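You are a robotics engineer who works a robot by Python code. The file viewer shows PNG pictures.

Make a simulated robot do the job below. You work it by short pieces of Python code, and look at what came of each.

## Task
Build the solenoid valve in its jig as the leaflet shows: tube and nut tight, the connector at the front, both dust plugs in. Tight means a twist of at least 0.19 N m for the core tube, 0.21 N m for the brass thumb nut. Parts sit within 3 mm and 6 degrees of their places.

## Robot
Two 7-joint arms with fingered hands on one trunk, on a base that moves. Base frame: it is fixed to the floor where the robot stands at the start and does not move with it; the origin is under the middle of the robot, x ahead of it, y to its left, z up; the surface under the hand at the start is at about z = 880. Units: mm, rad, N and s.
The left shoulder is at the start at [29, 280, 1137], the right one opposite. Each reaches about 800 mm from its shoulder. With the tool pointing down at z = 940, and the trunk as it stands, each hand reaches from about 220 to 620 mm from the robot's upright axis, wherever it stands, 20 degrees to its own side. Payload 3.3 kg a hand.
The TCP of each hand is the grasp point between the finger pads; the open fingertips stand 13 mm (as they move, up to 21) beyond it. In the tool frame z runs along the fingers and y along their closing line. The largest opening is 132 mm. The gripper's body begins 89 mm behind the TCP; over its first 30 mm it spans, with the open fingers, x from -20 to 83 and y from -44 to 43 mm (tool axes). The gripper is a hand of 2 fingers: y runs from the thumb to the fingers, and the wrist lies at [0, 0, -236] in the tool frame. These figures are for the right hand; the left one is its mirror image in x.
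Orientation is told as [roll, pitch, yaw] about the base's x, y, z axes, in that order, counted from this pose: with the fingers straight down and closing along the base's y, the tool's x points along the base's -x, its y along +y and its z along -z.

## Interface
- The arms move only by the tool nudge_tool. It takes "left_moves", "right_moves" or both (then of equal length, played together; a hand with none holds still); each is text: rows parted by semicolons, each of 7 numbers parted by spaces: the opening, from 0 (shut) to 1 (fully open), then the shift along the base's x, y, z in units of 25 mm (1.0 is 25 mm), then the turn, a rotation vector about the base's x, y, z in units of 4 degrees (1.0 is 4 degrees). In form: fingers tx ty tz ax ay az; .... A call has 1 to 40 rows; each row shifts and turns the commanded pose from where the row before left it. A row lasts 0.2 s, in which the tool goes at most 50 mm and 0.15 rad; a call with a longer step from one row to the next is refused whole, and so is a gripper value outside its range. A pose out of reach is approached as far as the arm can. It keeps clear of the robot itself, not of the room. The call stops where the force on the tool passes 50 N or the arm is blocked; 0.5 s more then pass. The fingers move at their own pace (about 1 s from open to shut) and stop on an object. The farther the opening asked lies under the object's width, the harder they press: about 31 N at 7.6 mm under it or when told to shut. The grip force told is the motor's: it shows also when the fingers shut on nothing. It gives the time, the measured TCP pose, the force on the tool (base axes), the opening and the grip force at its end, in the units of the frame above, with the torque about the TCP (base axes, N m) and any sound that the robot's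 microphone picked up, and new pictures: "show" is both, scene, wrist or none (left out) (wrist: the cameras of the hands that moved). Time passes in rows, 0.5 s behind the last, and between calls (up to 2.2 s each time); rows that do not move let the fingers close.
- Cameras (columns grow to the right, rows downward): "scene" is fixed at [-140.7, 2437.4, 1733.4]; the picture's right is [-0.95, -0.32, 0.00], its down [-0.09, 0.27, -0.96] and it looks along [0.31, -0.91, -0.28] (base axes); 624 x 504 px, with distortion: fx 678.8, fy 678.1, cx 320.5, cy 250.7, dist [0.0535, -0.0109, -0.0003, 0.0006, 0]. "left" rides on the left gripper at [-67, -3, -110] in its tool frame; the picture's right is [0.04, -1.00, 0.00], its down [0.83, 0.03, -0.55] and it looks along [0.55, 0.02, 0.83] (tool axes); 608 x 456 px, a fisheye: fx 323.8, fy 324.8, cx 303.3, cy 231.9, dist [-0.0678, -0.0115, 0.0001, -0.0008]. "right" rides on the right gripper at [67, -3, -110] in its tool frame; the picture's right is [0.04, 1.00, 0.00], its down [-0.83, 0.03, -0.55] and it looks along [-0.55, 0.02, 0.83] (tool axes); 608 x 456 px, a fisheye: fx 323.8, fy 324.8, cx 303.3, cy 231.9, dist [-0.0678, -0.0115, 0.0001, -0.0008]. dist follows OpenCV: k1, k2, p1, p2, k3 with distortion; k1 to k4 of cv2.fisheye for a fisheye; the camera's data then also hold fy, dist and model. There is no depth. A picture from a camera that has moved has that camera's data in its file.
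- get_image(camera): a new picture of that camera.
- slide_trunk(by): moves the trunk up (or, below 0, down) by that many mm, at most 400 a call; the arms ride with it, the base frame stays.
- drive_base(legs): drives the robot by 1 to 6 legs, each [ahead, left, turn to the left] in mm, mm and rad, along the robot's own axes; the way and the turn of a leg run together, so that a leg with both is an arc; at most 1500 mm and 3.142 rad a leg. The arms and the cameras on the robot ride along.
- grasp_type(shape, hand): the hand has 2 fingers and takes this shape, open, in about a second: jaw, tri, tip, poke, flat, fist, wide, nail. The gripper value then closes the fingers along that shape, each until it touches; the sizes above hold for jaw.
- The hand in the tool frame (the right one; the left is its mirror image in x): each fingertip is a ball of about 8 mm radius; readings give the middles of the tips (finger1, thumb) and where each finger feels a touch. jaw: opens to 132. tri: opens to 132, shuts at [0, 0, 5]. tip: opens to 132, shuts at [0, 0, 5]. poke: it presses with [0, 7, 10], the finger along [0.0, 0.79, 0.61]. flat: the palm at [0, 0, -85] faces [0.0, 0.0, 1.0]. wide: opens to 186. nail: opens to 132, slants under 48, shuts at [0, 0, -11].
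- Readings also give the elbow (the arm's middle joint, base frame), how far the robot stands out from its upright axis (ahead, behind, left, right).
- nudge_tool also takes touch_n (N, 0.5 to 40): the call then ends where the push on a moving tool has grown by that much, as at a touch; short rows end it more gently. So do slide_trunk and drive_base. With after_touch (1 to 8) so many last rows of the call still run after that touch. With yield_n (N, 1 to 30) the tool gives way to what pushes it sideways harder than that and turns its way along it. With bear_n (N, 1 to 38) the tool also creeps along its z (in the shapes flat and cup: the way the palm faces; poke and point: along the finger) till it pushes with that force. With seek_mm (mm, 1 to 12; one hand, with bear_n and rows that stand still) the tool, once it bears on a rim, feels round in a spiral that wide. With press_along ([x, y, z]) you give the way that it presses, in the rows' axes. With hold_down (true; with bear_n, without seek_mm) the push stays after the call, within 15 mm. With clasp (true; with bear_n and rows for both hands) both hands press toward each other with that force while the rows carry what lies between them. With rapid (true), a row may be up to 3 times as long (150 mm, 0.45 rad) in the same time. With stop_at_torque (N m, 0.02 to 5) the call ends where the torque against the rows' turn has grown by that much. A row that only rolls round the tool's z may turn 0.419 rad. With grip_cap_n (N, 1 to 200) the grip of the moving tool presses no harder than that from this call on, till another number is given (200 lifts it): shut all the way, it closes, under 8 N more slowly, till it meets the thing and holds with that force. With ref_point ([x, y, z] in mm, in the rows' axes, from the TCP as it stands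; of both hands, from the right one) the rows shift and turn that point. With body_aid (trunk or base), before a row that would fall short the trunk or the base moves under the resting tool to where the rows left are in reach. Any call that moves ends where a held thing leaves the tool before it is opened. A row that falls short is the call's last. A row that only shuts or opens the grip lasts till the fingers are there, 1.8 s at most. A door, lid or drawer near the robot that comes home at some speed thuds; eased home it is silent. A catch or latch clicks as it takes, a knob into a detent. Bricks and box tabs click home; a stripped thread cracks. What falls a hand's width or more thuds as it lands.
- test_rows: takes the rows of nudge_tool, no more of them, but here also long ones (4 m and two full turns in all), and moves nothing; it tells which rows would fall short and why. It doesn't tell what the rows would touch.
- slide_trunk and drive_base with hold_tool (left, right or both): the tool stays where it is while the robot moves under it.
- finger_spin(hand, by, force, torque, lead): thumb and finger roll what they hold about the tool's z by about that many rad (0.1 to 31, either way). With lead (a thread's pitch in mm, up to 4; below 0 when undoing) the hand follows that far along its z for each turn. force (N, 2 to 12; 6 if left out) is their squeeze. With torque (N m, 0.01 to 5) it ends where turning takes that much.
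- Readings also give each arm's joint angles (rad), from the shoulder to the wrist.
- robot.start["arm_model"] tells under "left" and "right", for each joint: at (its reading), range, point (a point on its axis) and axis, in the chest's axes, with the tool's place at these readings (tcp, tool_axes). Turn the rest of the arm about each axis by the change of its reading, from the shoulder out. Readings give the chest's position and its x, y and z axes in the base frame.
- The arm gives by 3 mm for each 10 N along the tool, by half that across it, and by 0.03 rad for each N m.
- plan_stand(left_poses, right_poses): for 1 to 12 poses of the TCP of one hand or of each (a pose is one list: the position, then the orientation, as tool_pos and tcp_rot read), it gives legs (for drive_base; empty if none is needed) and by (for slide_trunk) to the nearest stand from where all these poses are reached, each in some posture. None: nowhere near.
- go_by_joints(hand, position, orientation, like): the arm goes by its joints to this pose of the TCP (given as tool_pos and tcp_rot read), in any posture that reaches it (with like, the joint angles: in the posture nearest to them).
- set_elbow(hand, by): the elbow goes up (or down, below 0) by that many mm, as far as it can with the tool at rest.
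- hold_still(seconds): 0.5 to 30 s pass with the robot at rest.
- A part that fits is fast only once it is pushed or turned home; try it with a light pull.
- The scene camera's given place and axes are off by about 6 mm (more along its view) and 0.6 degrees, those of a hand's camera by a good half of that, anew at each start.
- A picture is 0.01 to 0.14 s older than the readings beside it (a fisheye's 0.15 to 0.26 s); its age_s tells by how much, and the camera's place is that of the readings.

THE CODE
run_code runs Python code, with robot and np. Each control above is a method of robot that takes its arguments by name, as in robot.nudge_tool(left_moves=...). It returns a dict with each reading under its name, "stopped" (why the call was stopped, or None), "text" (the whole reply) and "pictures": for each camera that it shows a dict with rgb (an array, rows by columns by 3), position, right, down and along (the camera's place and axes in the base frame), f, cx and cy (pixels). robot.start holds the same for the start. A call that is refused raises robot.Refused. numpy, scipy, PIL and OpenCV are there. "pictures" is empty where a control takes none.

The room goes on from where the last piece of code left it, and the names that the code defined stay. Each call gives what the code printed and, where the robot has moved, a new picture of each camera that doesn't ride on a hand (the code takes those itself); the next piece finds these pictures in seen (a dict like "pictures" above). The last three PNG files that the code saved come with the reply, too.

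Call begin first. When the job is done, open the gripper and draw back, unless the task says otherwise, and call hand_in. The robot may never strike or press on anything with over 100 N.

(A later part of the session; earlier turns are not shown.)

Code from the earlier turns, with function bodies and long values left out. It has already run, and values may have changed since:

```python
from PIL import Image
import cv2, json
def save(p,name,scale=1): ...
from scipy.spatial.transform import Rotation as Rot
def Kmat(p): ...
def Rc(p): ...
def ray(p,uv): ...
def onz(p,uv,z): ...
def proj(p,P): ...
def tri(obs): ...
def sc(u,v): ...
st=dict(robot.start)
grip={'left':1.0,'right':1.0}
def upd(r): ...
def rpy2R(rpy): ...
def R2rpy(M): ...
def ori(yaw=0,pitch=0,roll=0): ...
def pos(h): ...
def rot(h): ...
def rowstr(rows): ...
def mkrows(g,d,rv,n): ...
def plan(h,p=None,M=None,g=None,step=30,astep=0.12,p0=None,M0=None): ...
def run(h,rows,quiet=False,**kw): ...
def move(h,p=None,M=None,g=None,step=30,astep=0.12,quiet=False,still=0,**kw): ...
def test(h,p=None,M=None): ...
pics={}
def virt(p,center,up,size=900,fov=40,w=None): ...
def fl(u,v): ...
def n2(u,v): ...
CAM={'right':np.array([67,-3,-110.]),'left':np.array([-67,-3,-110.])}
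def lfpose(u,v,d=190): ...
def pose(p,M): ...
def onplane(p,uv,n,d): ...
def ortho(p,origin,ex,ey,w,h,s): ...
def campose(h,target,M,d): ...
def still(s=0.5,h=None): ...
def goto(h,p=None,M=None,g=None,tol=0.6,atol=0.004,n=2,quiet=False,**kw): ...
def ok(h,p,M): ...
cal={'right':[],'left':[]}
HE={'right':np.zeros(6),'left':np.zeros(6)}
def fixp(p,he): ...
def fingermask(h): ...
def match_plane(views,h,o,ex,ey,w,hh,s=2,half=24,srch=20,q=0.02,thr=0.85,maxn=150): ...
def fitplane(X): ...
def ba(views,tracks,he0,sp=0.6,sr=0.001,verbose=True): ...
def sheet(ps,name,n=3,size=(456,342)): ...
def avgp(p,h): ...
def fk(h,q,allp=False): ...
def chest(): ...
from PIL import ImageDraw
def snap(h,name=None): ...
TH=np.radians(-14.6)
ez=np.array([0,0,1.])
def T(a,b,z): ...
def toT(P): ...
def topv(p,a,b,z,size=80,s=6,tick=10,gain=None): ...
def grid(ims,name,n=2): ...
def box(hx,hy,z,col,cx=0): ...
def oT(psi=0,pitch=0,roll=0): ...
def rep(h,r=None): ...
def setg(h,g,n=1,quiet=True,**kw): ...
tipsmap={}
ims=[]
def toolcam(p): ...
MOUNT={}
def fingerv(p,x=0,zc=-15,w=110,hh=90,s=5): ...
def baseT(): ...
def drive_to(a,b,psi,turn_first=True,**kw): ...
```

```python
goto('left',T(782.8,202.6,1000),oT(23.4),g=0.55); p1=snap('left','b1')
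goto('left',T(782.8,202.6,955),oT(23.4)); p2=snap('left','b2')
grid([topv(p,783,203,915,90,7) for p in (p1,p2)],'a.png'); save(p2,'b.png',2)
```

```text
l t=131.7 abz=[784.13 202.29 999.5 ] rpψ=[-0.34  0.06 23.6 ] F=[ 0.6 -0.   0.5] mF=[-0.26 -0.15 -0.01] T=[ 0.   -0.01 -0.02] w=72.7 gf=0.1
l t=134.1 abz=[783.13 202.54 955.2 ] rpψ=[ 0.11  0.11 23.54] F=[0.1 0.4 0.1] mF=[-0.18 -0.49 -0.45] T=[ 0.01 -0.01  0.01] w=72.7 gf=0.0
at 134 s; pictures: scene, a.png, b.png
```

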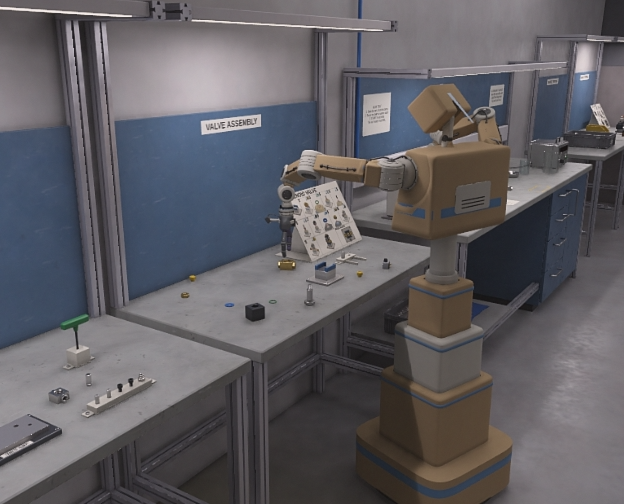

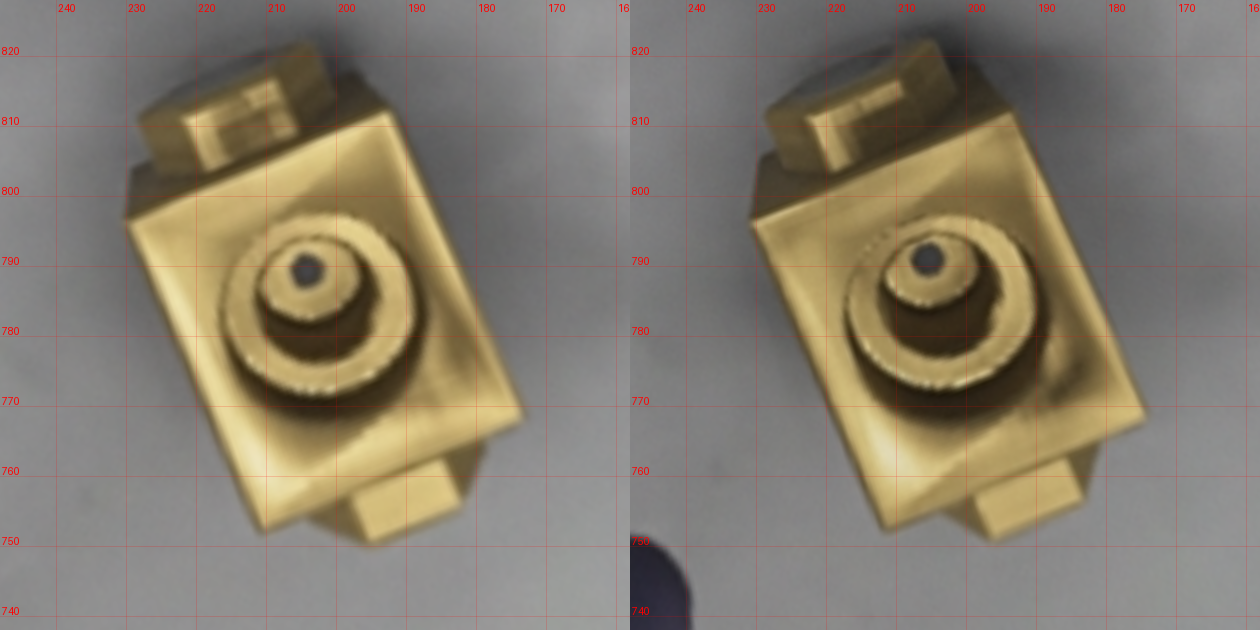

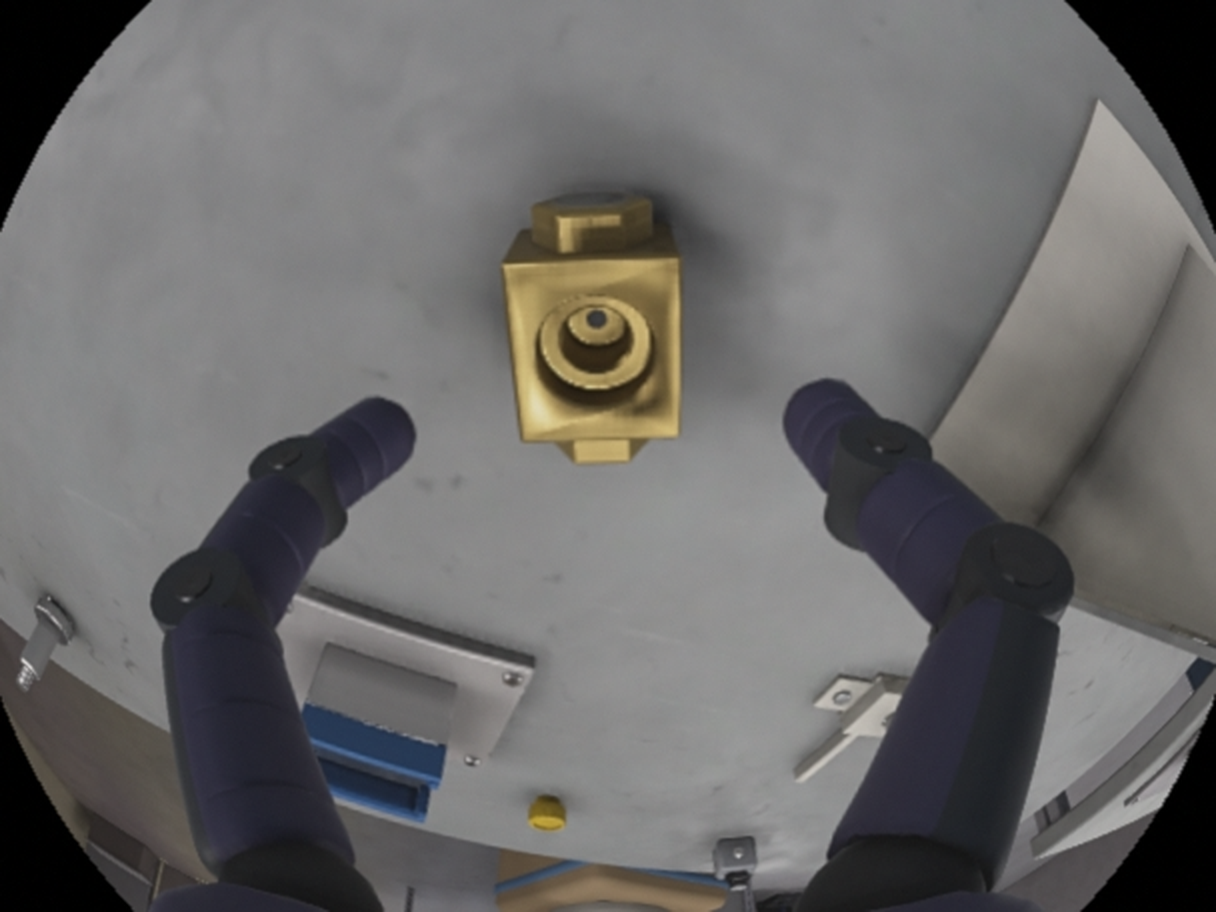

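```python
def rel(h,d,step=8,g=None,still=0,quiet=False,**kw):
    "shift in table axes from the commanded pose"
    d=T(*d); n=int(max(1,np.ceil(np.linalg.norm(d)/step))); g=grip[h] if g is None else g
    rows=mkrows(g,d,np.zeros(3),n)+[[g,0,0,0,0,0,0]]*still
    return run(h,rows,quiet,**kw)
M=oT(23.4)
goto('left',T(782.3,202.3,911.5)+M@[0,0.7,0],M,step=8,touch_n=5)
r=setg('left',0.0,3,quiet=False,grip_cap_n=20); print(st['left_fingertips'])
p=snap('left','b3'); save(p,'a.png',2)
rel('left',[0,0,20],step=5,still=4)
p=snap('left','b4'); save(p,'b.png',2)
```

```text
l t=137.8 abz=[782.53 202.08 910.9 ] rpψ=[-0.23  0.17 23.71] F=[ 0.6 -0.4  0.3] mF=[-0.03  0.19  0.13] T=[-0.   -0.02 -0.01] w=72.7 gf=0.2
l t=140.0 abz=[783.12 201.82 911.9 ] rpψ=[-0.23  0.17 23.71] F=[-0.6 -0.4 -1. ] mF=[-0.25 -0.44  0.01] T=[-0.06 -0.01  0.02] w=36.4 gf=20.3 {'left_touch': [[-0.1, 22.2, 4.8], [0.4, -19.6, 3.9]]}
[[-0.1, 26.9, 4.9], [0.2, -25.2, 4.2]]
l t=142.3 abz=[782.88 201.55 933.1 ] rpψ=[-0.23  0.17 23.71] F=[-0.2 -0.5 -5.8] mF=[-0.19 -0.35 -4.93] T=[0.01 0.01 0.02] w=36.4 gf=19.8 {'left_touch': [[0.3, 22.3, 5.1], [0.7, -19.3, 4.1]]}
at 142 s; pictures: scene, a.png, b.png
```

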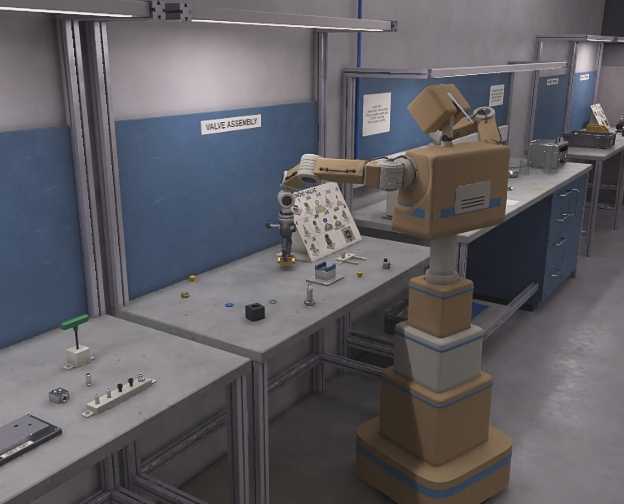

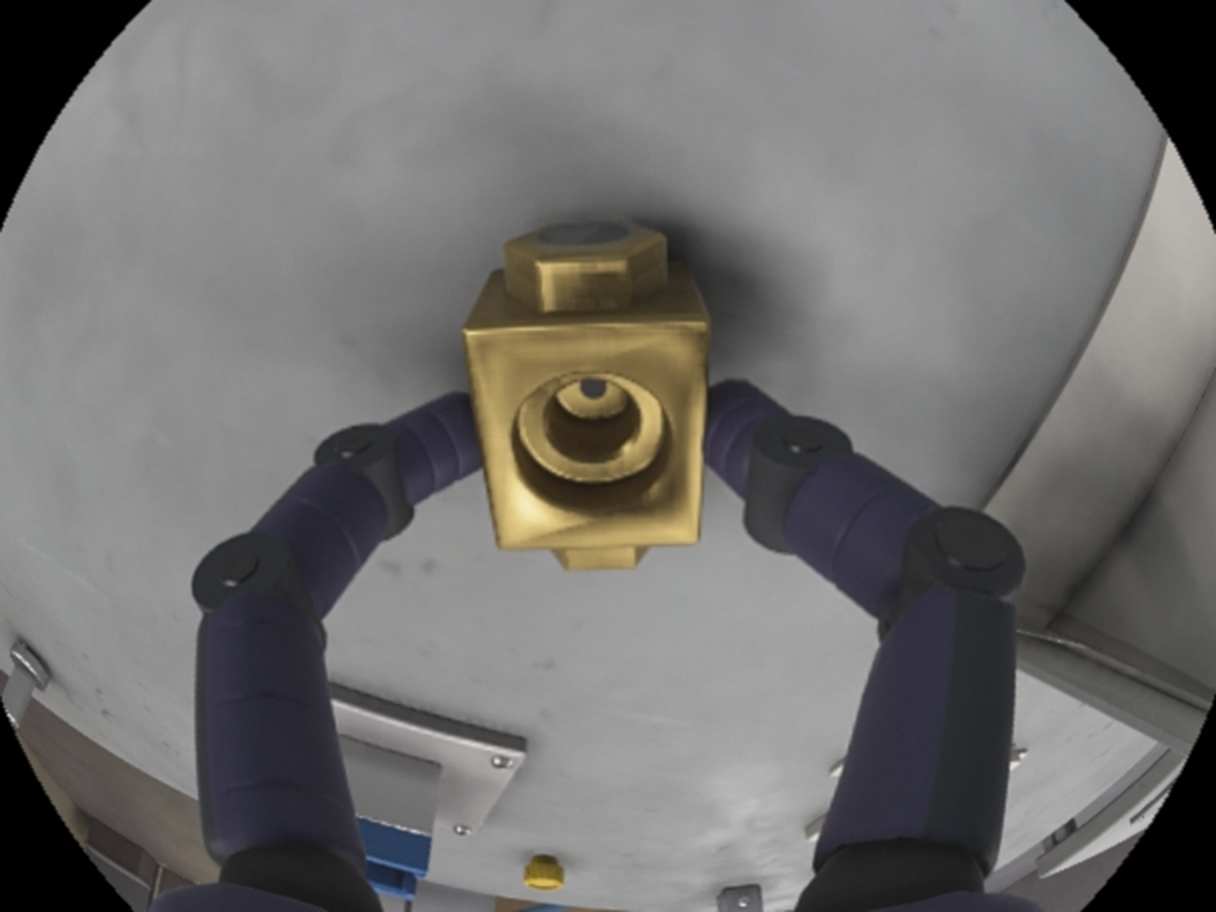

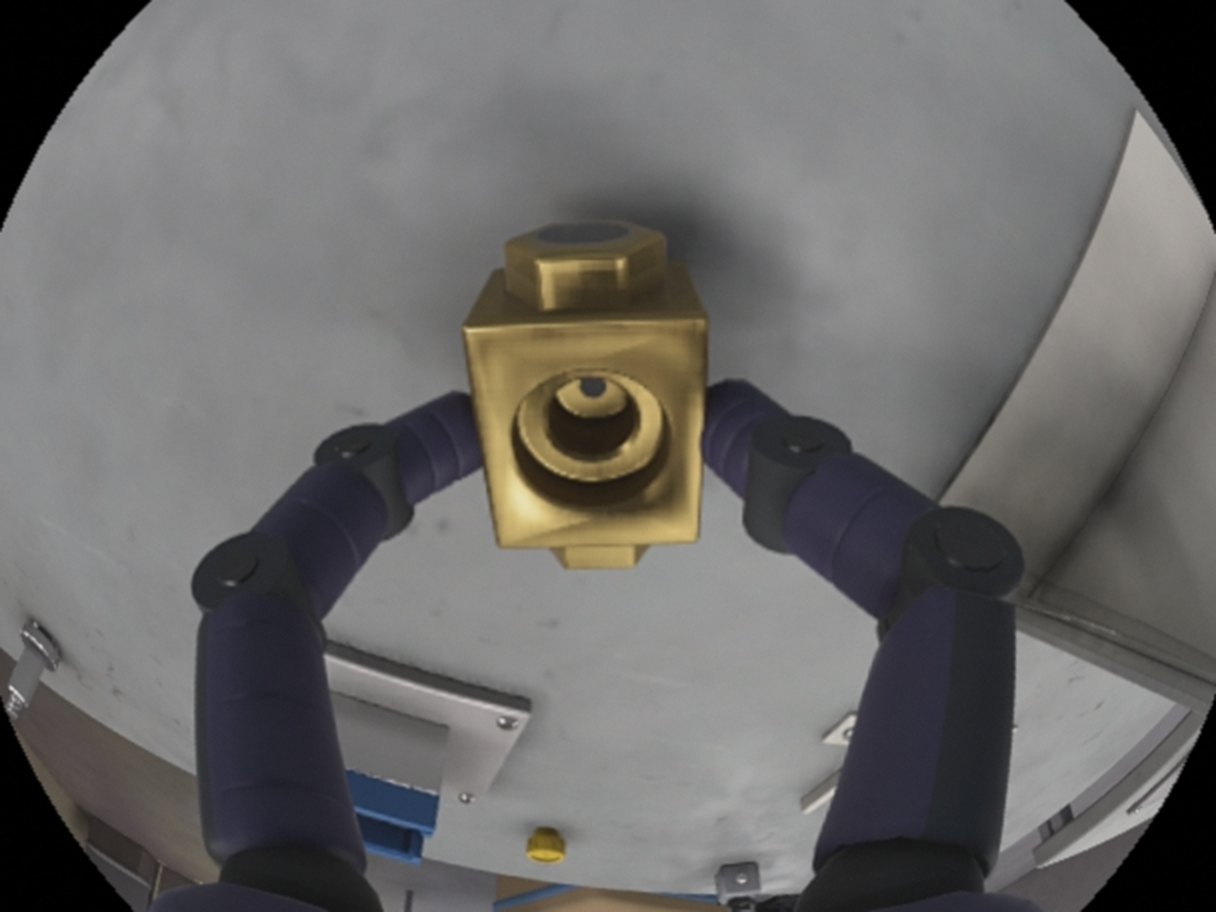

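```python
goto('left',T(740,230,1010),oT(50),n=0,step=15,astep=0.06)
drive_to(150,10,0,turn_first=False); rep('left')
def toolv(p,z,x0=0,y0=0,size=80,s=7,tick=5):
    "view along tool z of plane z: right=-y(left hand) ; up = camera side"
    q=toolcam(p); sg=-1 if p['hand']=='left' else 1
    im=Image.fromarray(ortho(q,[x0,y0,z],[0,sg,0],[sg,0,0],size,size,s)); d=ImageDraw.Draw(im,'RGBA'); n=size*s
    for v in range(-100,100,tick):
        y=n/2-(v-x0)*s*sg; d.line([(0,y),(n,y)],fill=(255,0,0,110 if v==0 else 40)); d.text((2,y-11),'x%d'%v,fill='red')
        x=n/2+(v-y0)*s*sg; d.line([(x,0),(x,n)],fill=(255,0,0,110 if v==0 else 40)); d.text((x+2,2),'y%d'%v,fill='red')
    return np.array(im)
goto('left',T(580,232.3,990),oT(90),step=15,astep=0.06)
p=snap('left','b5'); 
grid([toolv(p,-3.6,size=80,s=8),topv(p,580,232,941.5,80,8,5)],'a.png'); save(p,'b.png',2)
```

```text
l t=144.2 abz=[748.51 223.6  991.6 ] rpψ=[-0.34 -0.4  43.13] F=[ 0.3 -0.7 -0.3] T=[0. 0. 0.] w=7.4 gf=0.0 STOP: stopped in row 8 (left hand): the held thing left the tool; the commanded pose is now the measured one {'stopped in row 8 (left hand)': 'the held thing left the tool; the commanded pose is now the measured one'}
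l t=144.2 abz=[748.51 223.6  991.6 ] rpψ=[-0.34 -0.4  43.13] F=[ 0.3 -0.7 -0.3] T=[0. 0. 0.] w=7.4 gf=0.0 STOP: stopped in row 8 (left hand): the held thing left the tool; the commanded pose is now the measured one {'stopped in row 8 (left hand)': 'the held thing left the tool; the commanded pose is now the measured one'}
base [144.78   9.91   0.22] None {}
l t=146.6 abz=[580.58 414.43 991.8 ] rpψ=[-0.29 -0.29 61.75] F=[-0.2 -0.1 -0.2] T=[ 0.   -0.04 -0.01] w=0.0 gf=19.7
l t=151.7 abz=[578.15 230.58 988.8 ] rpψ=[-0.17  0.4  90.17] F=[ 0.5  0.3 -0.1] mF=[-0.24 -0.22  0.4 ] T=[ 0.01 -0.01  0.03] w=0.0 gf=19.7
at 152 s; pictures: scene, a.png, b.png
```

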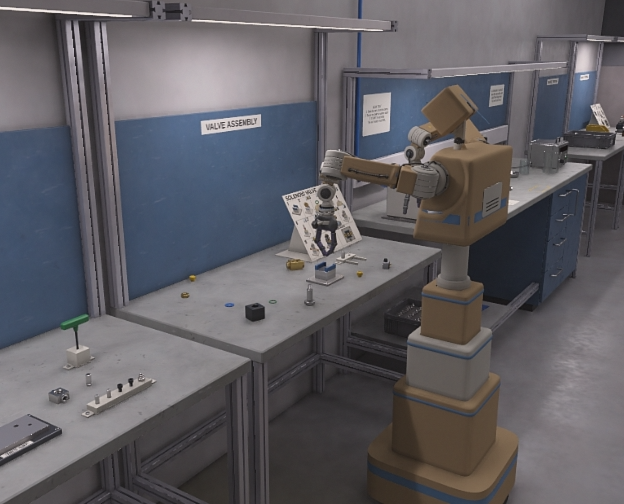

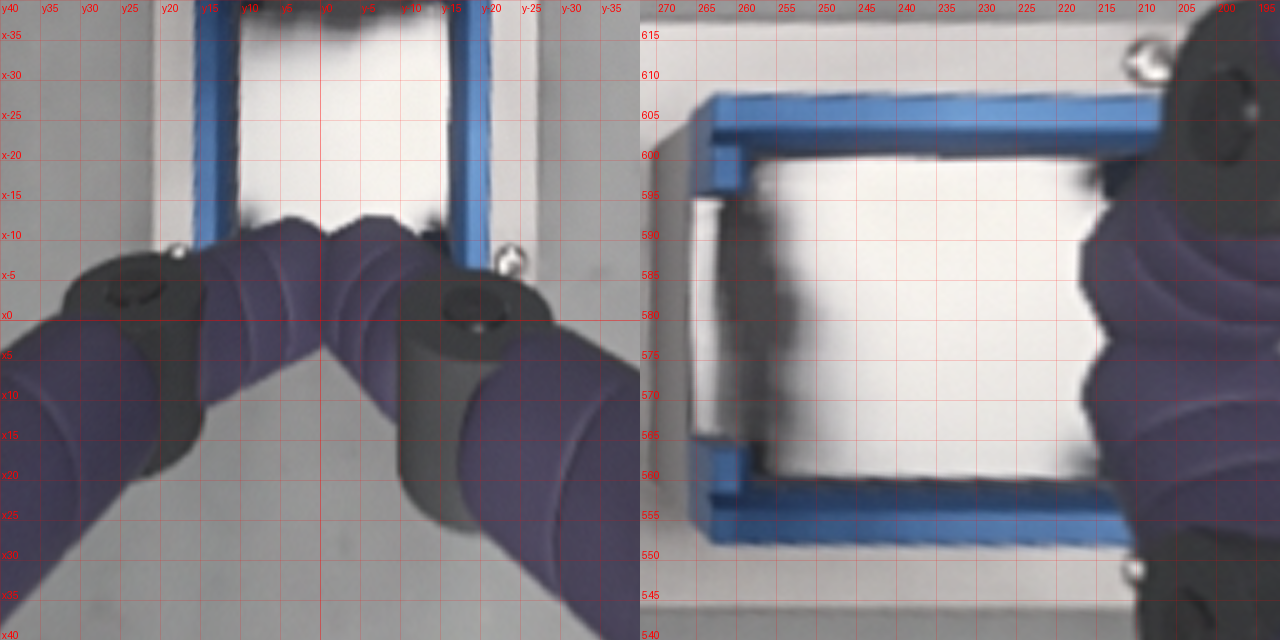

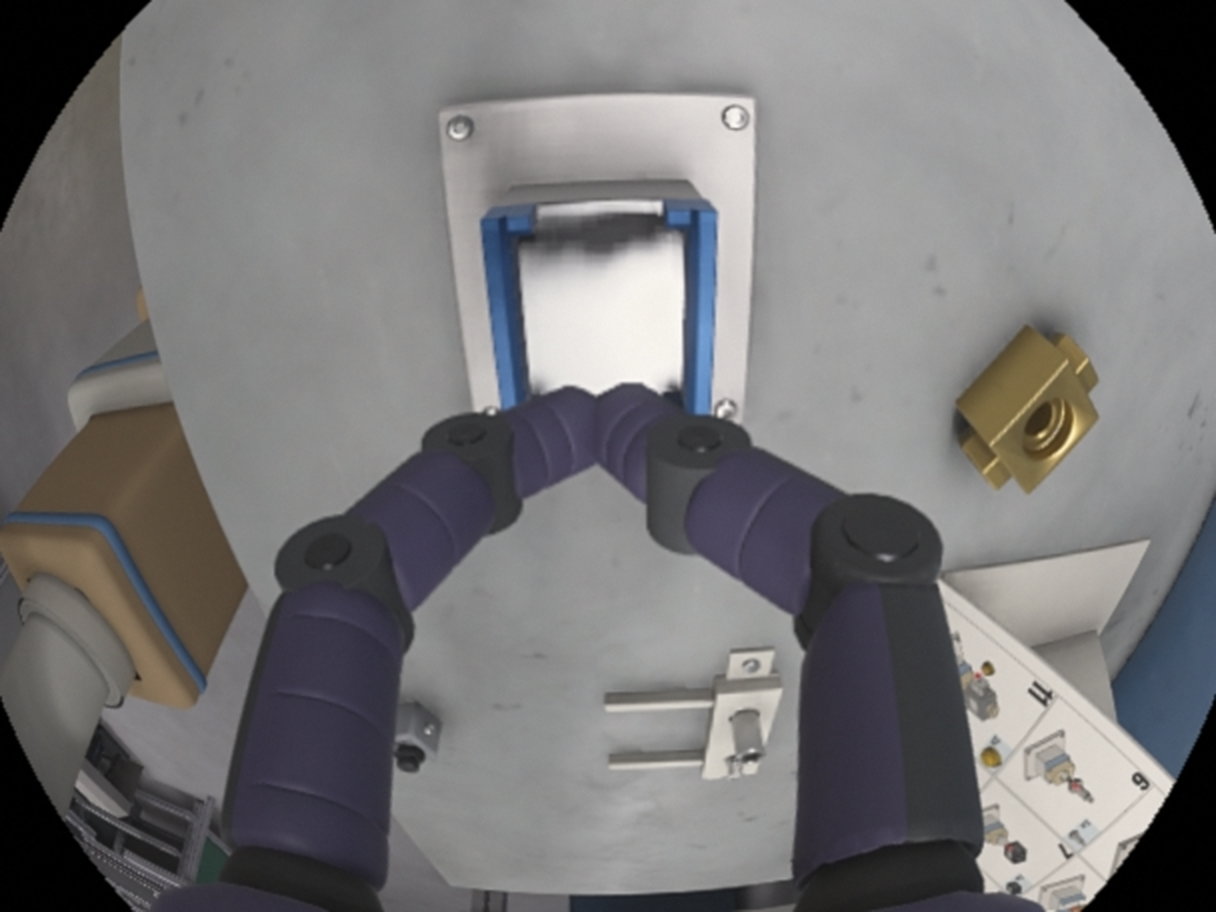

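```python
class Halt(Exception): pass
def run(h,rows,quiet=False,expect=False,**kw):
    r=None
    for i in range(0,len(rows),40):
        r=upd(robot.nudge_tool(**{h+'_moves':rowstr(rows[i:i+40])},**kw))
        grip[h]=rows[min(i+39,len(rows)-1)][0]
        if r.get('stopped'): break
    bad=r.get('stopped') or any('out of reach' in k for k in r)
    if not quiet or bad: rep(h,r)
    if bad and not expect: raise Halt(str(r.get('stopped')))
    return r
def drive_to(a,b,psi,turn_first=True,**kw):
    x,y,hd=st['robot x, y, heading']; tgt=T(a,b,0)[:2]-[x,y]; h2=np.radians(psi)+TH; dh=h2-hd
    hh=h2 if turn_first else hd
    leg=[float(tgt[0]*np.cos(hh)+tgt[1]*np.sin(hh)),float(-tgt[0]*np.sin(hh)+tgt[1]*np.cos(hh)),0]
    legs=[leg] if np.hypot(*tgt)>2 else []
    if abs(dh)>0.01: legs=([[0,0,float(dh)]]+legs) if turn_first else (legs+[[0,0,float(dh)]])
    r=upd(robot.drive_base(legs=legs,**kw)); print('base',baseT(),r['stopped'],{k:v for k,v in r.items() if k not in robot.start and 'allow' not in k})
    if r['stopped']: raise Halt(r['stopped'])
    return r
setg('left',0.55,1,grip_cap_n=200)
goto('left',T(600,330,1020),oT(45),n=0)
drive_to(195,-10,-12)
goto('left',T(745,222,990),oT(43))
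p=snap('left','b6'); grid([topv(p,745,222,915,100,8,5)],'a.png',1)
```

```text
l t=154.6 abz=[ 602.35  329.68 1020.9 ] rpψ=[-0.17 -0.11 45.31] F=[-0.3 -0.7  0.9] mF=[ 0.02 -0.27  0.57] T=[0.01 0.   0.05] w=72.7 gf=0.0
base [197.81 -11.2  -11.76] None {}
l t=159.9 abz=[744.97 222.88 988.7 ] rpψ=[ 0.23  0.23 43.25] F=[ 0.5  0.9 -0.1] mF=[ 0.58  0.24 -0.09] T=[ 0.01  0.   -0.03] w=72.8 gf=0.1
at 160 s; pictures: scene, a.png
```

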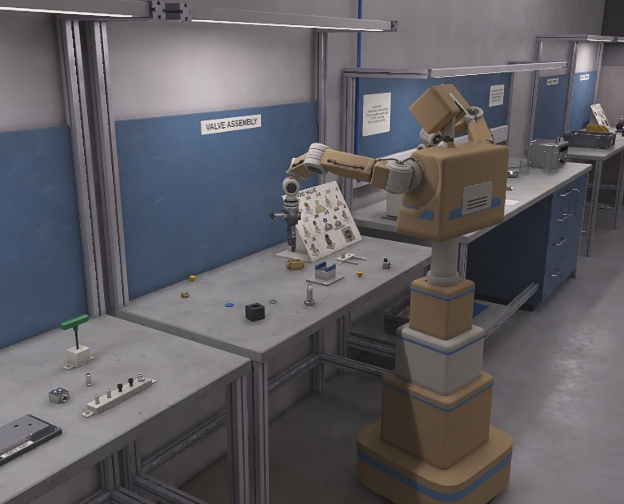

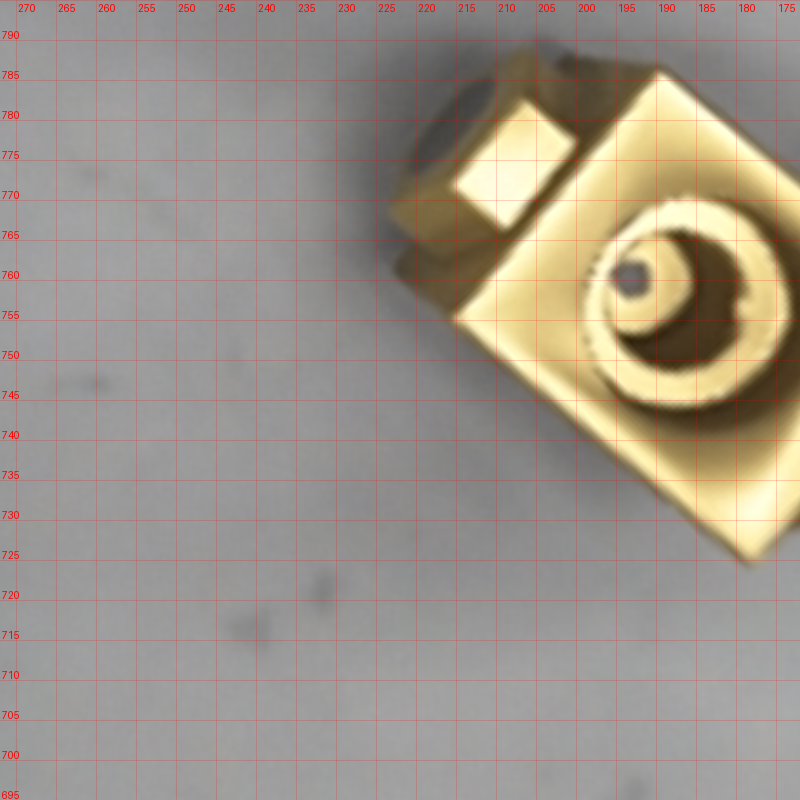

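```python
M=oT(50.4)
goto('left',T(755.3,183.8,960),M)
p=snap('left','b7'); a=topv(p,755,184,915,90,7,5)
goto('left',T(755.3,183.8,906.5)+M@[0,0.5,0],M,step=8,touch_n=5)
r=setg('left',0.0,3,quiet=False); print(st['left_fingertips'])
ps=[snap('left')]
rel('left',[0,0,6],step=2,still=2); print(st['left_fingertips']); ps.append(snap('left'))
for i in range(2):
    still(4,'left'); print(st['left_fingertips']); ps.append(snap('left'))
grid([a],'a.png',1); grid([toolv(p,-8.5,size=80,s=7) for p in ps],'b.png')
```

```text
l t=163.4 abz=[755.41 184.78 959.6 ] rpψ=[-0.11 -0.17 50.64] F=[ 0.5 -0.2  0.3] mF=[-0.02  0.62 -0.22] T=[0.02 0.01 0.01] w=72.8 gf=0.0
l t=168.1 abz=[753.33 182.07 907.2 ] rpψ=[ 0.    0.57 50.12] F=[-0.1  0.3 -0.4] mF=[-0.61 -0.36 -0.06] T=[0.02 0.04 0.  ] w=72.8 gf=0.0
l t=170.3 abz=[754.37 182.03 906.1 ] rpψ=[ 0.    0.57 50.12] F=[ 0.6 -1.6  0.3] mF=[ 0.33 -0.15 -0.07] T=[ 0.05  0.01 -0.02] w=36.8 gf=31.7 {'left_touch': [[-0.1, 20.4, 5.4], [0.0, -20.9, 4.1]]}
[[-0.1, 25.4, 6.0], [-0.6, -26.2, 4.2]]
l t=171.4 abz=[753.42 183.33 912.8 ] rpψ=[ 0.    0.57 50.12] F=[-0.5 -0.6 -4.3] mF=[ 0.18 -0.06 -5.48] T=[0.   0.02 0.01] w=36.6 gf=31.0 {'left_touch': [[-0.4, 20.8, 4.8], [-0.3, -21.1, 4.5]]}
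[[-0.1, 25.4, 6.0], [-0.6, -26.2, 4.2]]
l t=175.4 abz=[753.54 183.26 912.8 ] rpψ=[ 0.    0.57 50.12] F=[ 0.2  0.3 -4.9] mF=[-0.   -0.03 -5.12] T=[-0.02 -0.03  0.  ] w=36.6 gf=30.4 {'left_touch': [[0.0, 20.7, 5.0], [0.2, -21.2, 3.3]]}
[[-0.1, 25.4, 6.0], [-0.6, -26.2, 4.2]]
l t=179.4 abz=[753.54 183.26 912.8 ] rpψ=[ 0.    0.57 50.12] F=[-0.  -0.6 -5.5] mF=[-0.07  0.22 -5.19] T=[-0.    0.01  0.01] w=36.6 gf=30.7 {'left_touch': [[-0.4, 20.4, 4.3], [0.4, -21.1, 3.8]]}
[[-0.1, 25.4, 6.0], [-0.6, -26.2, 4.2]]
at 179 s; pictures: scene, a.png, b.png
```

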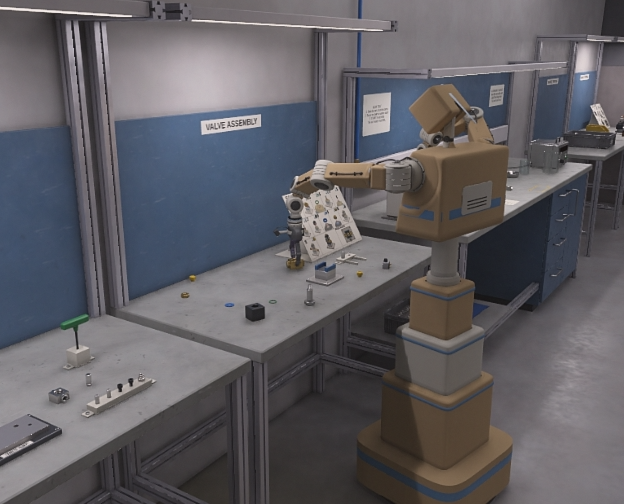

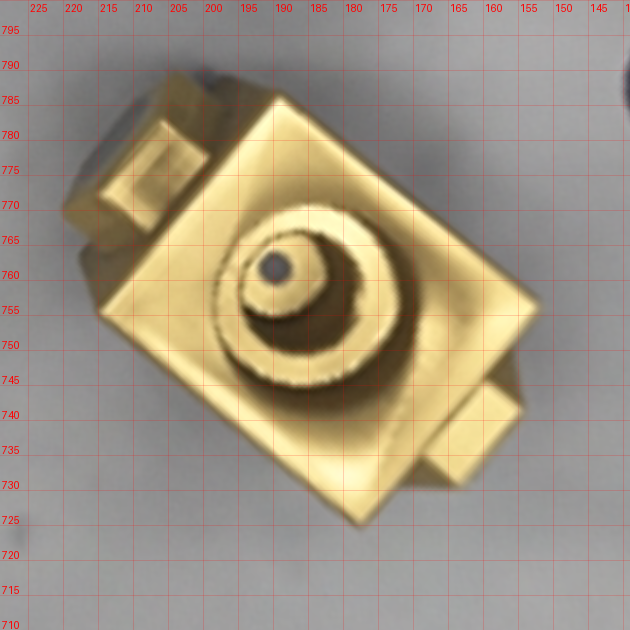

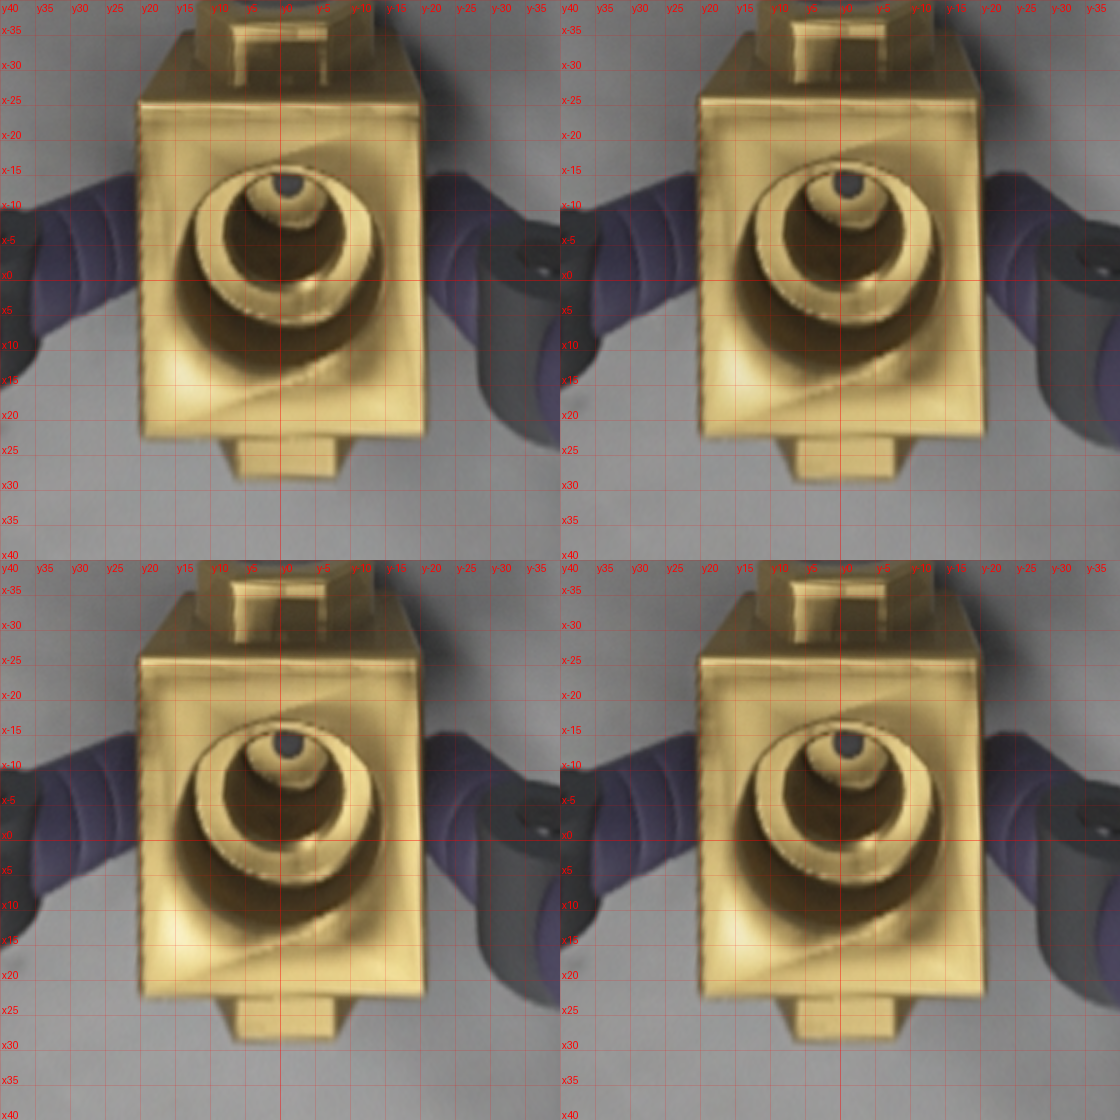

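```python
ps=[]
move('left',T(745,200,913),oT(70),step=3,astep=0.04,still=2); print(st['left_fingertips']); ps.append(snap('left'))
move('left',T(720,232,913),oT(90),step=6,astep=0.05,still=2); print(st['left_fingertips']); ps.append(snap('left'))
grid([toolv(p,-8.5,size=80,s=7) for p in ps],'b.png')
```

```text
l t=181.7 abz=[745.39 200.67 914.2 ] rpψ=[-0.23 -0.17 70.06] F=[ 0.4  0.6 -4.2] mF=[ 0.09  0.24 -4.79] T=[ 0.04 -0.04 -0.01] w=36.5 gf=30.6 {'left_touch': [[0.0, 21.1, 4.8], [-0.3, -21.2, 4.2]]}
[[-0.1, 25.4, 6.0], [-0.6, -26.2, 4.2]]
l t=184.4 abz=[721.69 230.56 912.1 ] rpψ=[ 0.06  0.11 90.29] F=[ 0.4 -0.5 -4.8] mF=[ 0.08  0.25 -5.09] T=[-0.02 -0.01 -0.02] w=36.5 gf=30.9 {'left_touch': [[-0.7, 20.2, 4.3], [-0.1, -20.9, 4.5]]}
[[-0.1, 25.4, 6.0], [-0.6, -26.2, 4.2]]
at 184 s; pictures: scene, b.png
```

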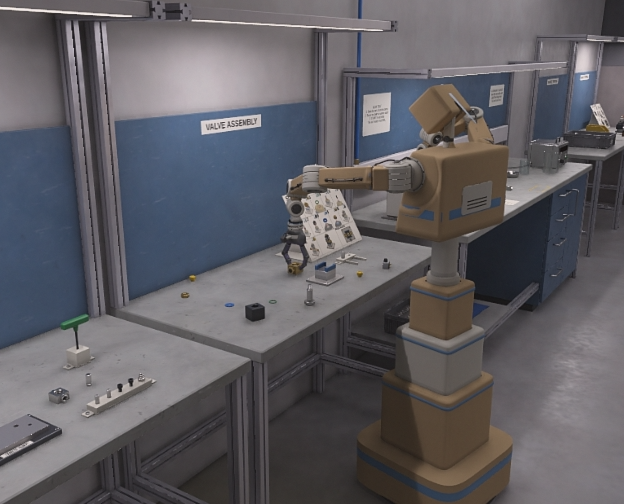

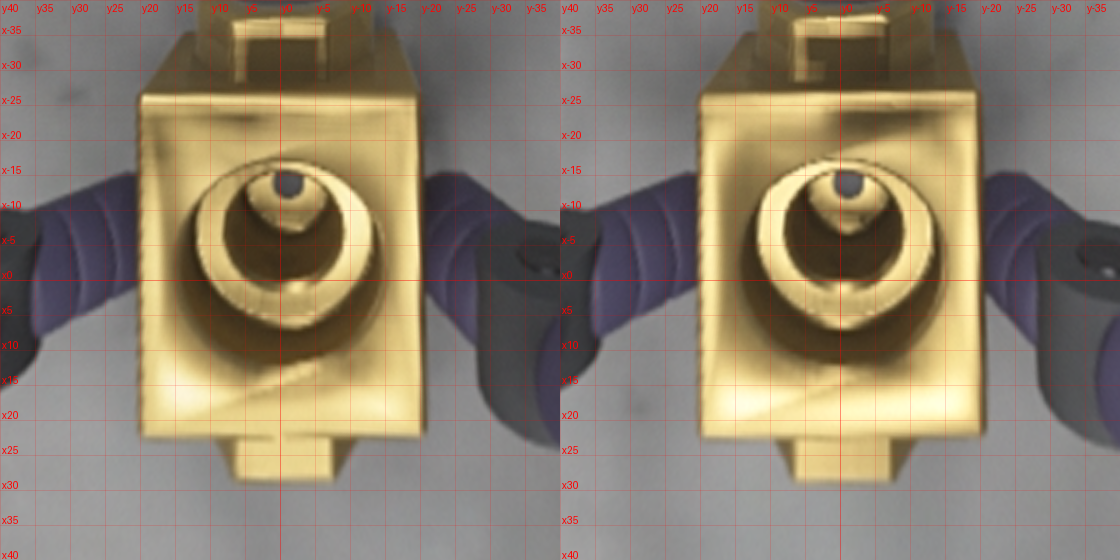

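```python
rel('left',[0,0,-9],step=1.5,touch_n=5.5,expect=True)
setg('left',0.5,1); rel('left',[0,0,15],step=5,still=3)
def shift_between(p0,p1,z,x0=0,y0=0,size=56,s=6):
    a=cv2.cvtColor(ortho(toolcam(p0),[x0,y0,z],[0,1,0],[-1,0,0],size,size,s),cv2.COLOR_RGB2GRAY).astype(np.float32)
    b=cv2.cvtColor(ortho(toolcam(p1),[x0,y0,z],[0,1,0],[-1,0,0],size+16,size+16,s),cv2.COLOR_RGB2GRAY).astype(np.float32)
    c=cv2.matchTemplate(b,a,cv2.TM_CCOEFF_NORMED); _,mx,_,(i,j)=cv2.minMaxLoc(c)
    dx=0.5*(c[j,i-1]-c[j,i+1])/(c[j,i-1]-2*mx+c[j,i+1]); dy=0.5*(c[j-1,i]-c[j+1,i])/(c[j-1,i]-2*mx+c[j+1,i])
    return np.array([(j+dy)/s-8,(i+dx)/s-8,0]),mx
p0=snap('left'); zt=pos('left')[2]-915; cum=np.zeros(3); P0=pos('left')
for d in [(1,0,0),(1,0,0),(1,0,0),(-1,0,0),(-1,0,0),(-1,0,0),(0,1,0),(0,1,0),(0,1,0),(0,-1,0),(0,-1,0),(0,-1,0),(0,0,0)]:
    rel('left',d,still=2,quiet=True); cum+=d; p=snap('left'); s_,mx=shift_between(p0,p,zt)
    print(cum,'vis',toT(-rot('left')@s_),'read',toT(pos('left')-P0),'cam',toT(p['position']-p0['position']))
grid([toolv(p,zt,size=80,s=7)],'b.png',1)
```

```text
l t=186.2 abz=[722.79 231.47 907.  ] rpψ=[ 0.17  0.   90.29] F=[-0.  -1.6 -4.3] T=[-0.02  0.01  0.03] w=36.5 gf=30.7 STOP: stopped in row 6 (left hand): the force on the tool changed by as much as was asked; the commanded pose now lies on the row's line, as far along as the tool got {'left_touch': [[0.4, 21.4, 5.3], [-0.2, -21.0, 4.8]], 'stopped in row 6 (left hand)': "the force on the tool changed by as much as was asked; the commanded pose now lies on the row's line, as far along as the tool got"}
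l t=188.6 abz=[721.75 231.09 923.4 ] rpψ=[ 0.06  0.   90.29] F=[0.2 0.1 0.2] mF=[-0.21  0.03 -0.05] T=[-0.02  0.01  0.01] w=65.9 gf=0.0
[1. 0. 0.] vis [ 0.58 -1.16 -0.  ] read [ 0.89  0.54 -0.6 ] cam [ 0.94 -0.64 -0.65]
[2. 0. 0.] vis [ 1.78 -0.29 -0.  ] read [ 1.16  0.3  -0.9 ] cam [ 1.59 -0.57 -0.85]
[3. 0. 0.] vis [ 2.56 -1.25 -0.  ] read [ 2.09 -0.9  -0.5 ] cam [ 1.87 -1.22 -0.25]
[2. 0. 0.] vis [ 1.51 -0.99 -0.  ] read [ 2.06  0.02 -1.1 ] cam [ 1.8  -1.18 -0.65]
[1. 0. 0.] vis [ 0.47 -0.63 -0.  ] read [ 0.22 -0.05 -1.8 ] cam [ 0.66 -0.91 -0.4 ]
[0. 0. 0.] vis [-0.08 -1.06  0.  ] read [ 0.4  -0.72 -0.6 ] cam [-0.05 -1.62 -0.7 ]
[0. 1. 0.] vis [-0.36 -0.08  0.  ] read [ 0.06  1.36 -2.5 ] cam [-0.48 -0.11 -1.76]
[0. 2. 0.] vis [-0.59  0.56  0.  ] read [-0.01  1.24 -2.5 ] cam [-0.52 -0.17 -1.76]
[0. 3. 0.] vis [-0.35  2.32  0.  ] read [-0.51  2.35 -1.5 ] cam [-0.47  1.58 -0.85]
[0. 2. 0.] vis [-0.46  0.96  0.  ] read [-0.76  0.53 -1.3 ] cam [-0.93  0.22 -1.45]
[0. 1. 0.] vis [-0.45  0.99  0.  ] read [-0.78  0.62 -1.3 ] cam [-0.96  0.31 -1.45]
[0. 0. 0.] vis [-0.5  -0.59  0.  ] read [-0.3  -1.22 -0.6 ] cam [-0.55 -1.29 -0.7 ]
[0. 0. 0.] vis [-0.47 -0.52  0.  ] read [-0.33 -1.12 -0.6 ] cam [-0.56 -1.24 -0.75]
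at 198 s; pictures: scene, b.png
```

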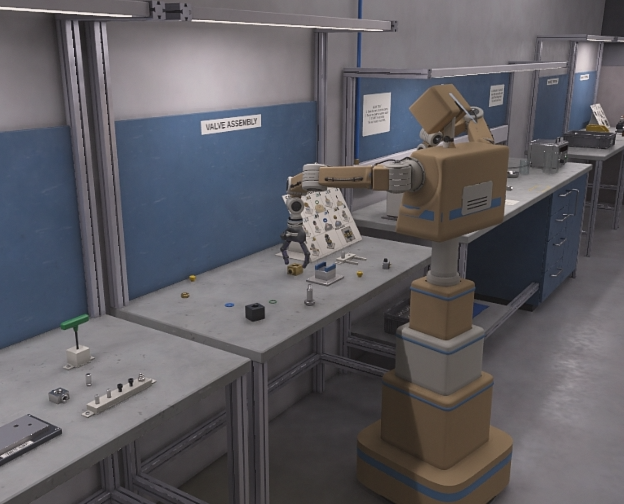

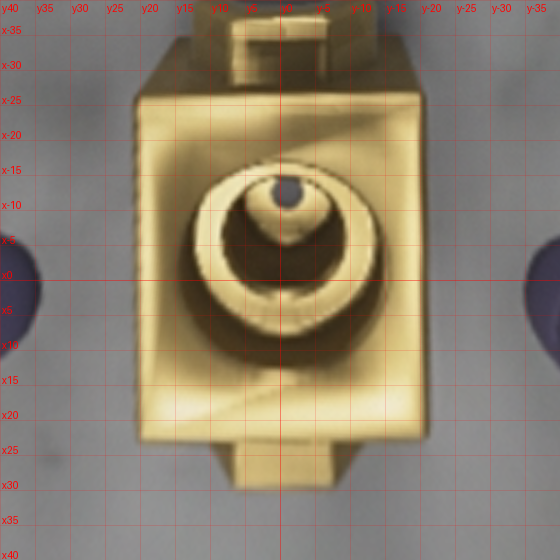

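```python
CMD={}
def resync(h): CMD[h]=[pos(h),rot(h),1]
def fuse(h):
    c=CMD[h]; c[2]=min(c[2]+1,5); a=1/c[2]
    c[0]=c[0]+a*(pos(h)-c[0]); c[1]=Rot.from_rotvec(a*Rot.from_matrix(rot(h)@c[1].T).as_rotvec()).as_matrix()@c[1]
def cpos(h): return CMD[h][0]
def crot(h): return CMD[h][1]
resync('left'); resync('right')
def plan(h,p=None,M=None,g=None,step=30,astep=0.12,p0=None,M0=None):
    g=grip[h] if g is None else g
    p0=cpos(h) if p0 is None else p0; M0=crot(h) if M0 is None else M0
    d=np.zeros(3) if p is None else np.array(p,float)-p0
    rv=np.zeros(3) if M is None else Rot.from_matrix(M@M0.T).as_rotvec()
    n=int(max(1,np.ceil(np.linalg.norm(d)/step),np.ceil(np.linalg.norm(rv)/astep)))
    return mkrows(g,d,rv,n)
def run(h,rows,quiet=False,expect=False,free=True,**kw):
    r=None
    for i in range(0,len(rows),40):
        ch=rows[i:i+40]
        r=upd(robot.nudge_tool(**{h+'_moves':rowstr(ch)},**kw)); grip[h]=ch[-1][0]
        for w in ch:
            CMD[h][0]=CMD[h][0]+np.array(w[1:4])*25; CMD[h][1]=Rot.from_rotvec(np.radians(np.array(w[4:7])*4)).as_matrix()@CMD[h][1]
        bad=r.get('stopped') or any('out of reach' in k for k in r)
        if bad: break
    if bad or any(k in kw for k in('bear_n','yield_n','ref_point')): resync(h)
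    elif free and np.abs(np.array(rows)[:,1:]).max()>0.03: fuse(h)
    if not quiet or bad: rep(h,r)
    if bad and not expect: raise Halt(str(r.get('stopped')))
    return r
def goto(h,p=None,M=None,g=None,n=1,quiet=False,tol=0.5,**kw):
    r=move(h,p,M,g,quiet=True,still=2,**kw)
    for i in range(n):
        e=0 if p is None else np.linalg.norm(cpos(h)-np.array(p))
        ea=0 if M is None else np.linalg.norm(Rot.from_matrix(M@crot(h).T).as_rotvec())
        if e<tol and ea<0.004: break
        r=move(h,p,M,g,quiet=True,still=2)
    if not quiet: rep(h,r)
    return r
_drive=drive_to
def drive_to(*a,**k):
    try: r=_drive(*a,**k); still(0.5)
    finally: resync('left'); resync('right')
    return r
def rep(h,r=None):
    mf=r.get(h+'_mean force') if r is not None else None
    e=np.degrees(st[h+'_tcp_rot']); e[2]=(e[2]-np.degrees(TH)+90)%360-90
    s='%s t=%.1f abz=%s rpψ=%s %s T=%s w=%.1f gf=%.1f'%(h[0],st['time'],toT(pos(h)),e,'mF=%s'%toT(mf) if mf else 'F=%s'%np.round(toT(st[h+'_ft_force']),1),toT(st[h+'_wrist_torque']),st[h+'_gripper_width'],st[h+'_gripper_force'])
    if r is not None:
        if r.get('stopped'): s+=' STOP: '+str(r['stopped'])
        ex={k:v for k,v in r.items() if k not in robot.start and 'mean force' not in k and 'joints allow' not in k and not k.startswith('stopped')}
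        if ex: s+=' '+str(ex)
    print(s)
rel('left',[0,2,-15.5],step=4,still=2)
p=snap('left'); a=toolv(p,pos('left')[2]-915,size=80,s=7)
grid([a],'a.png',1)
print(ok('left',T(700,232.3,980),oT(90)),ok('left',T(580,232.3,980),oT(90)),ok('left',T(580,232.3,950),oT(90)))
```

```text
l t=199.0 abz=[720.71 233.92 905.7 ] rpψ=[ 0.17  0.   90.29] mF=[ 0.22  0.02 -0.48] T=[0.02 0.04 0.03] w=65.9 gf=0.1
True True True
at 199 s; pictures: scene, a.png
```

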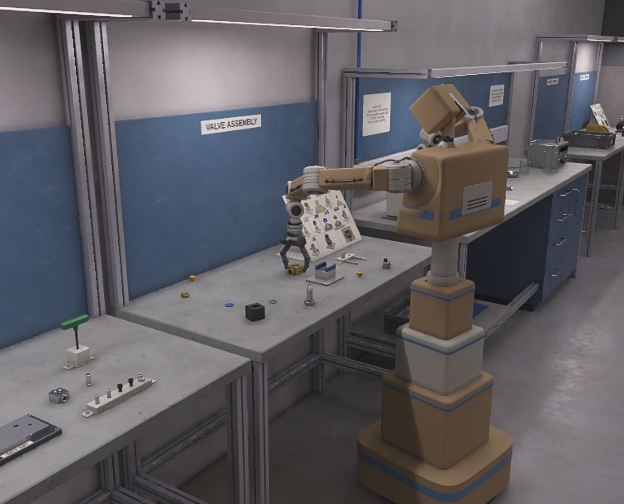

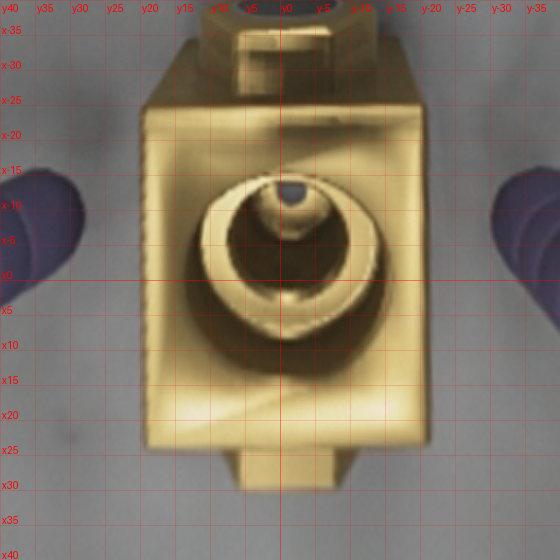

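```python
rel('left',[0,0.3,1.2],still=2)
setg('left',0.0,2,quiet=False); zg=pos('left')[2]
ps=[snap('left')]
rel('left',[0,0,8],step=2,still=2); ps.append(snap('left'))
move('left',T(700,232.3,978),oT(90),step=5,still=2); ps.append(snap('left'))
goto('left',T(580,232.3,978),oT(90),step=6); ps.append(snap('left','b8'))
grid([toolv(p,zg-915,size=80,s=7) for p in ps],'a.png'); save(ps[-1],'b.png',2)
```

```text
l t=199.7 abz=[720.21 233.07 906.9 ] rpψ=[ 0.06  0.   90.29] mF=[ 0.    0.23 -0.27] T=[ 0.   -0.01  0.01] w=65.9 gf=0.1
l t=201.5 abz=[720.58 232.44 906.7 ] rpψ=[ 0.17  0.   90.29] mF=[0.31 0.05 0.2 ] T=[0.   0.02 0.01] w=36.9 gf=30.8 {'left_touch': [[-0.2, 20.7, 5.1], [0.2, -20.9, 3.9]]}
l t=202.8 abz=[721.84 234.32 915.3 ] rpψ=[ 0.06  0.11 90.29] mF=[-0.35  0.1  -4.56] T=[ 0.03 -0.   -0.01] w=36.9 gf=31.2 {'left_touch': [[0.3, 20.8, 5.3], [0.0, -20.7, 4.3]]}
l t=206.1 abz=[697.16 233.88 978.9 ] rpψ=[ 0.06  0.11 90.29] mF=[-0.4   0.25 -5.16] T=[0.01 0.   0.02] w=36.8 gf=30.8 {'left_touch': [[-0.1, 21.7, 5.3], [-0.1, -21.5, 3.9]]}
l t=210.6 abz=[580.49 231.91 979.2 ] rpψ=[ 0.06  0.11 90.29] mF=[ 0.2   0.37 -5.07] T=[ 0.01 -0.02  0.  ] w=36.8 gf=31.0 {'left_touch': [[-0.4, 20.9, 5.5], [-0.1, -21.4, 3.8]]}
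at 211 s; pictures: scene, a.png, b.png
```

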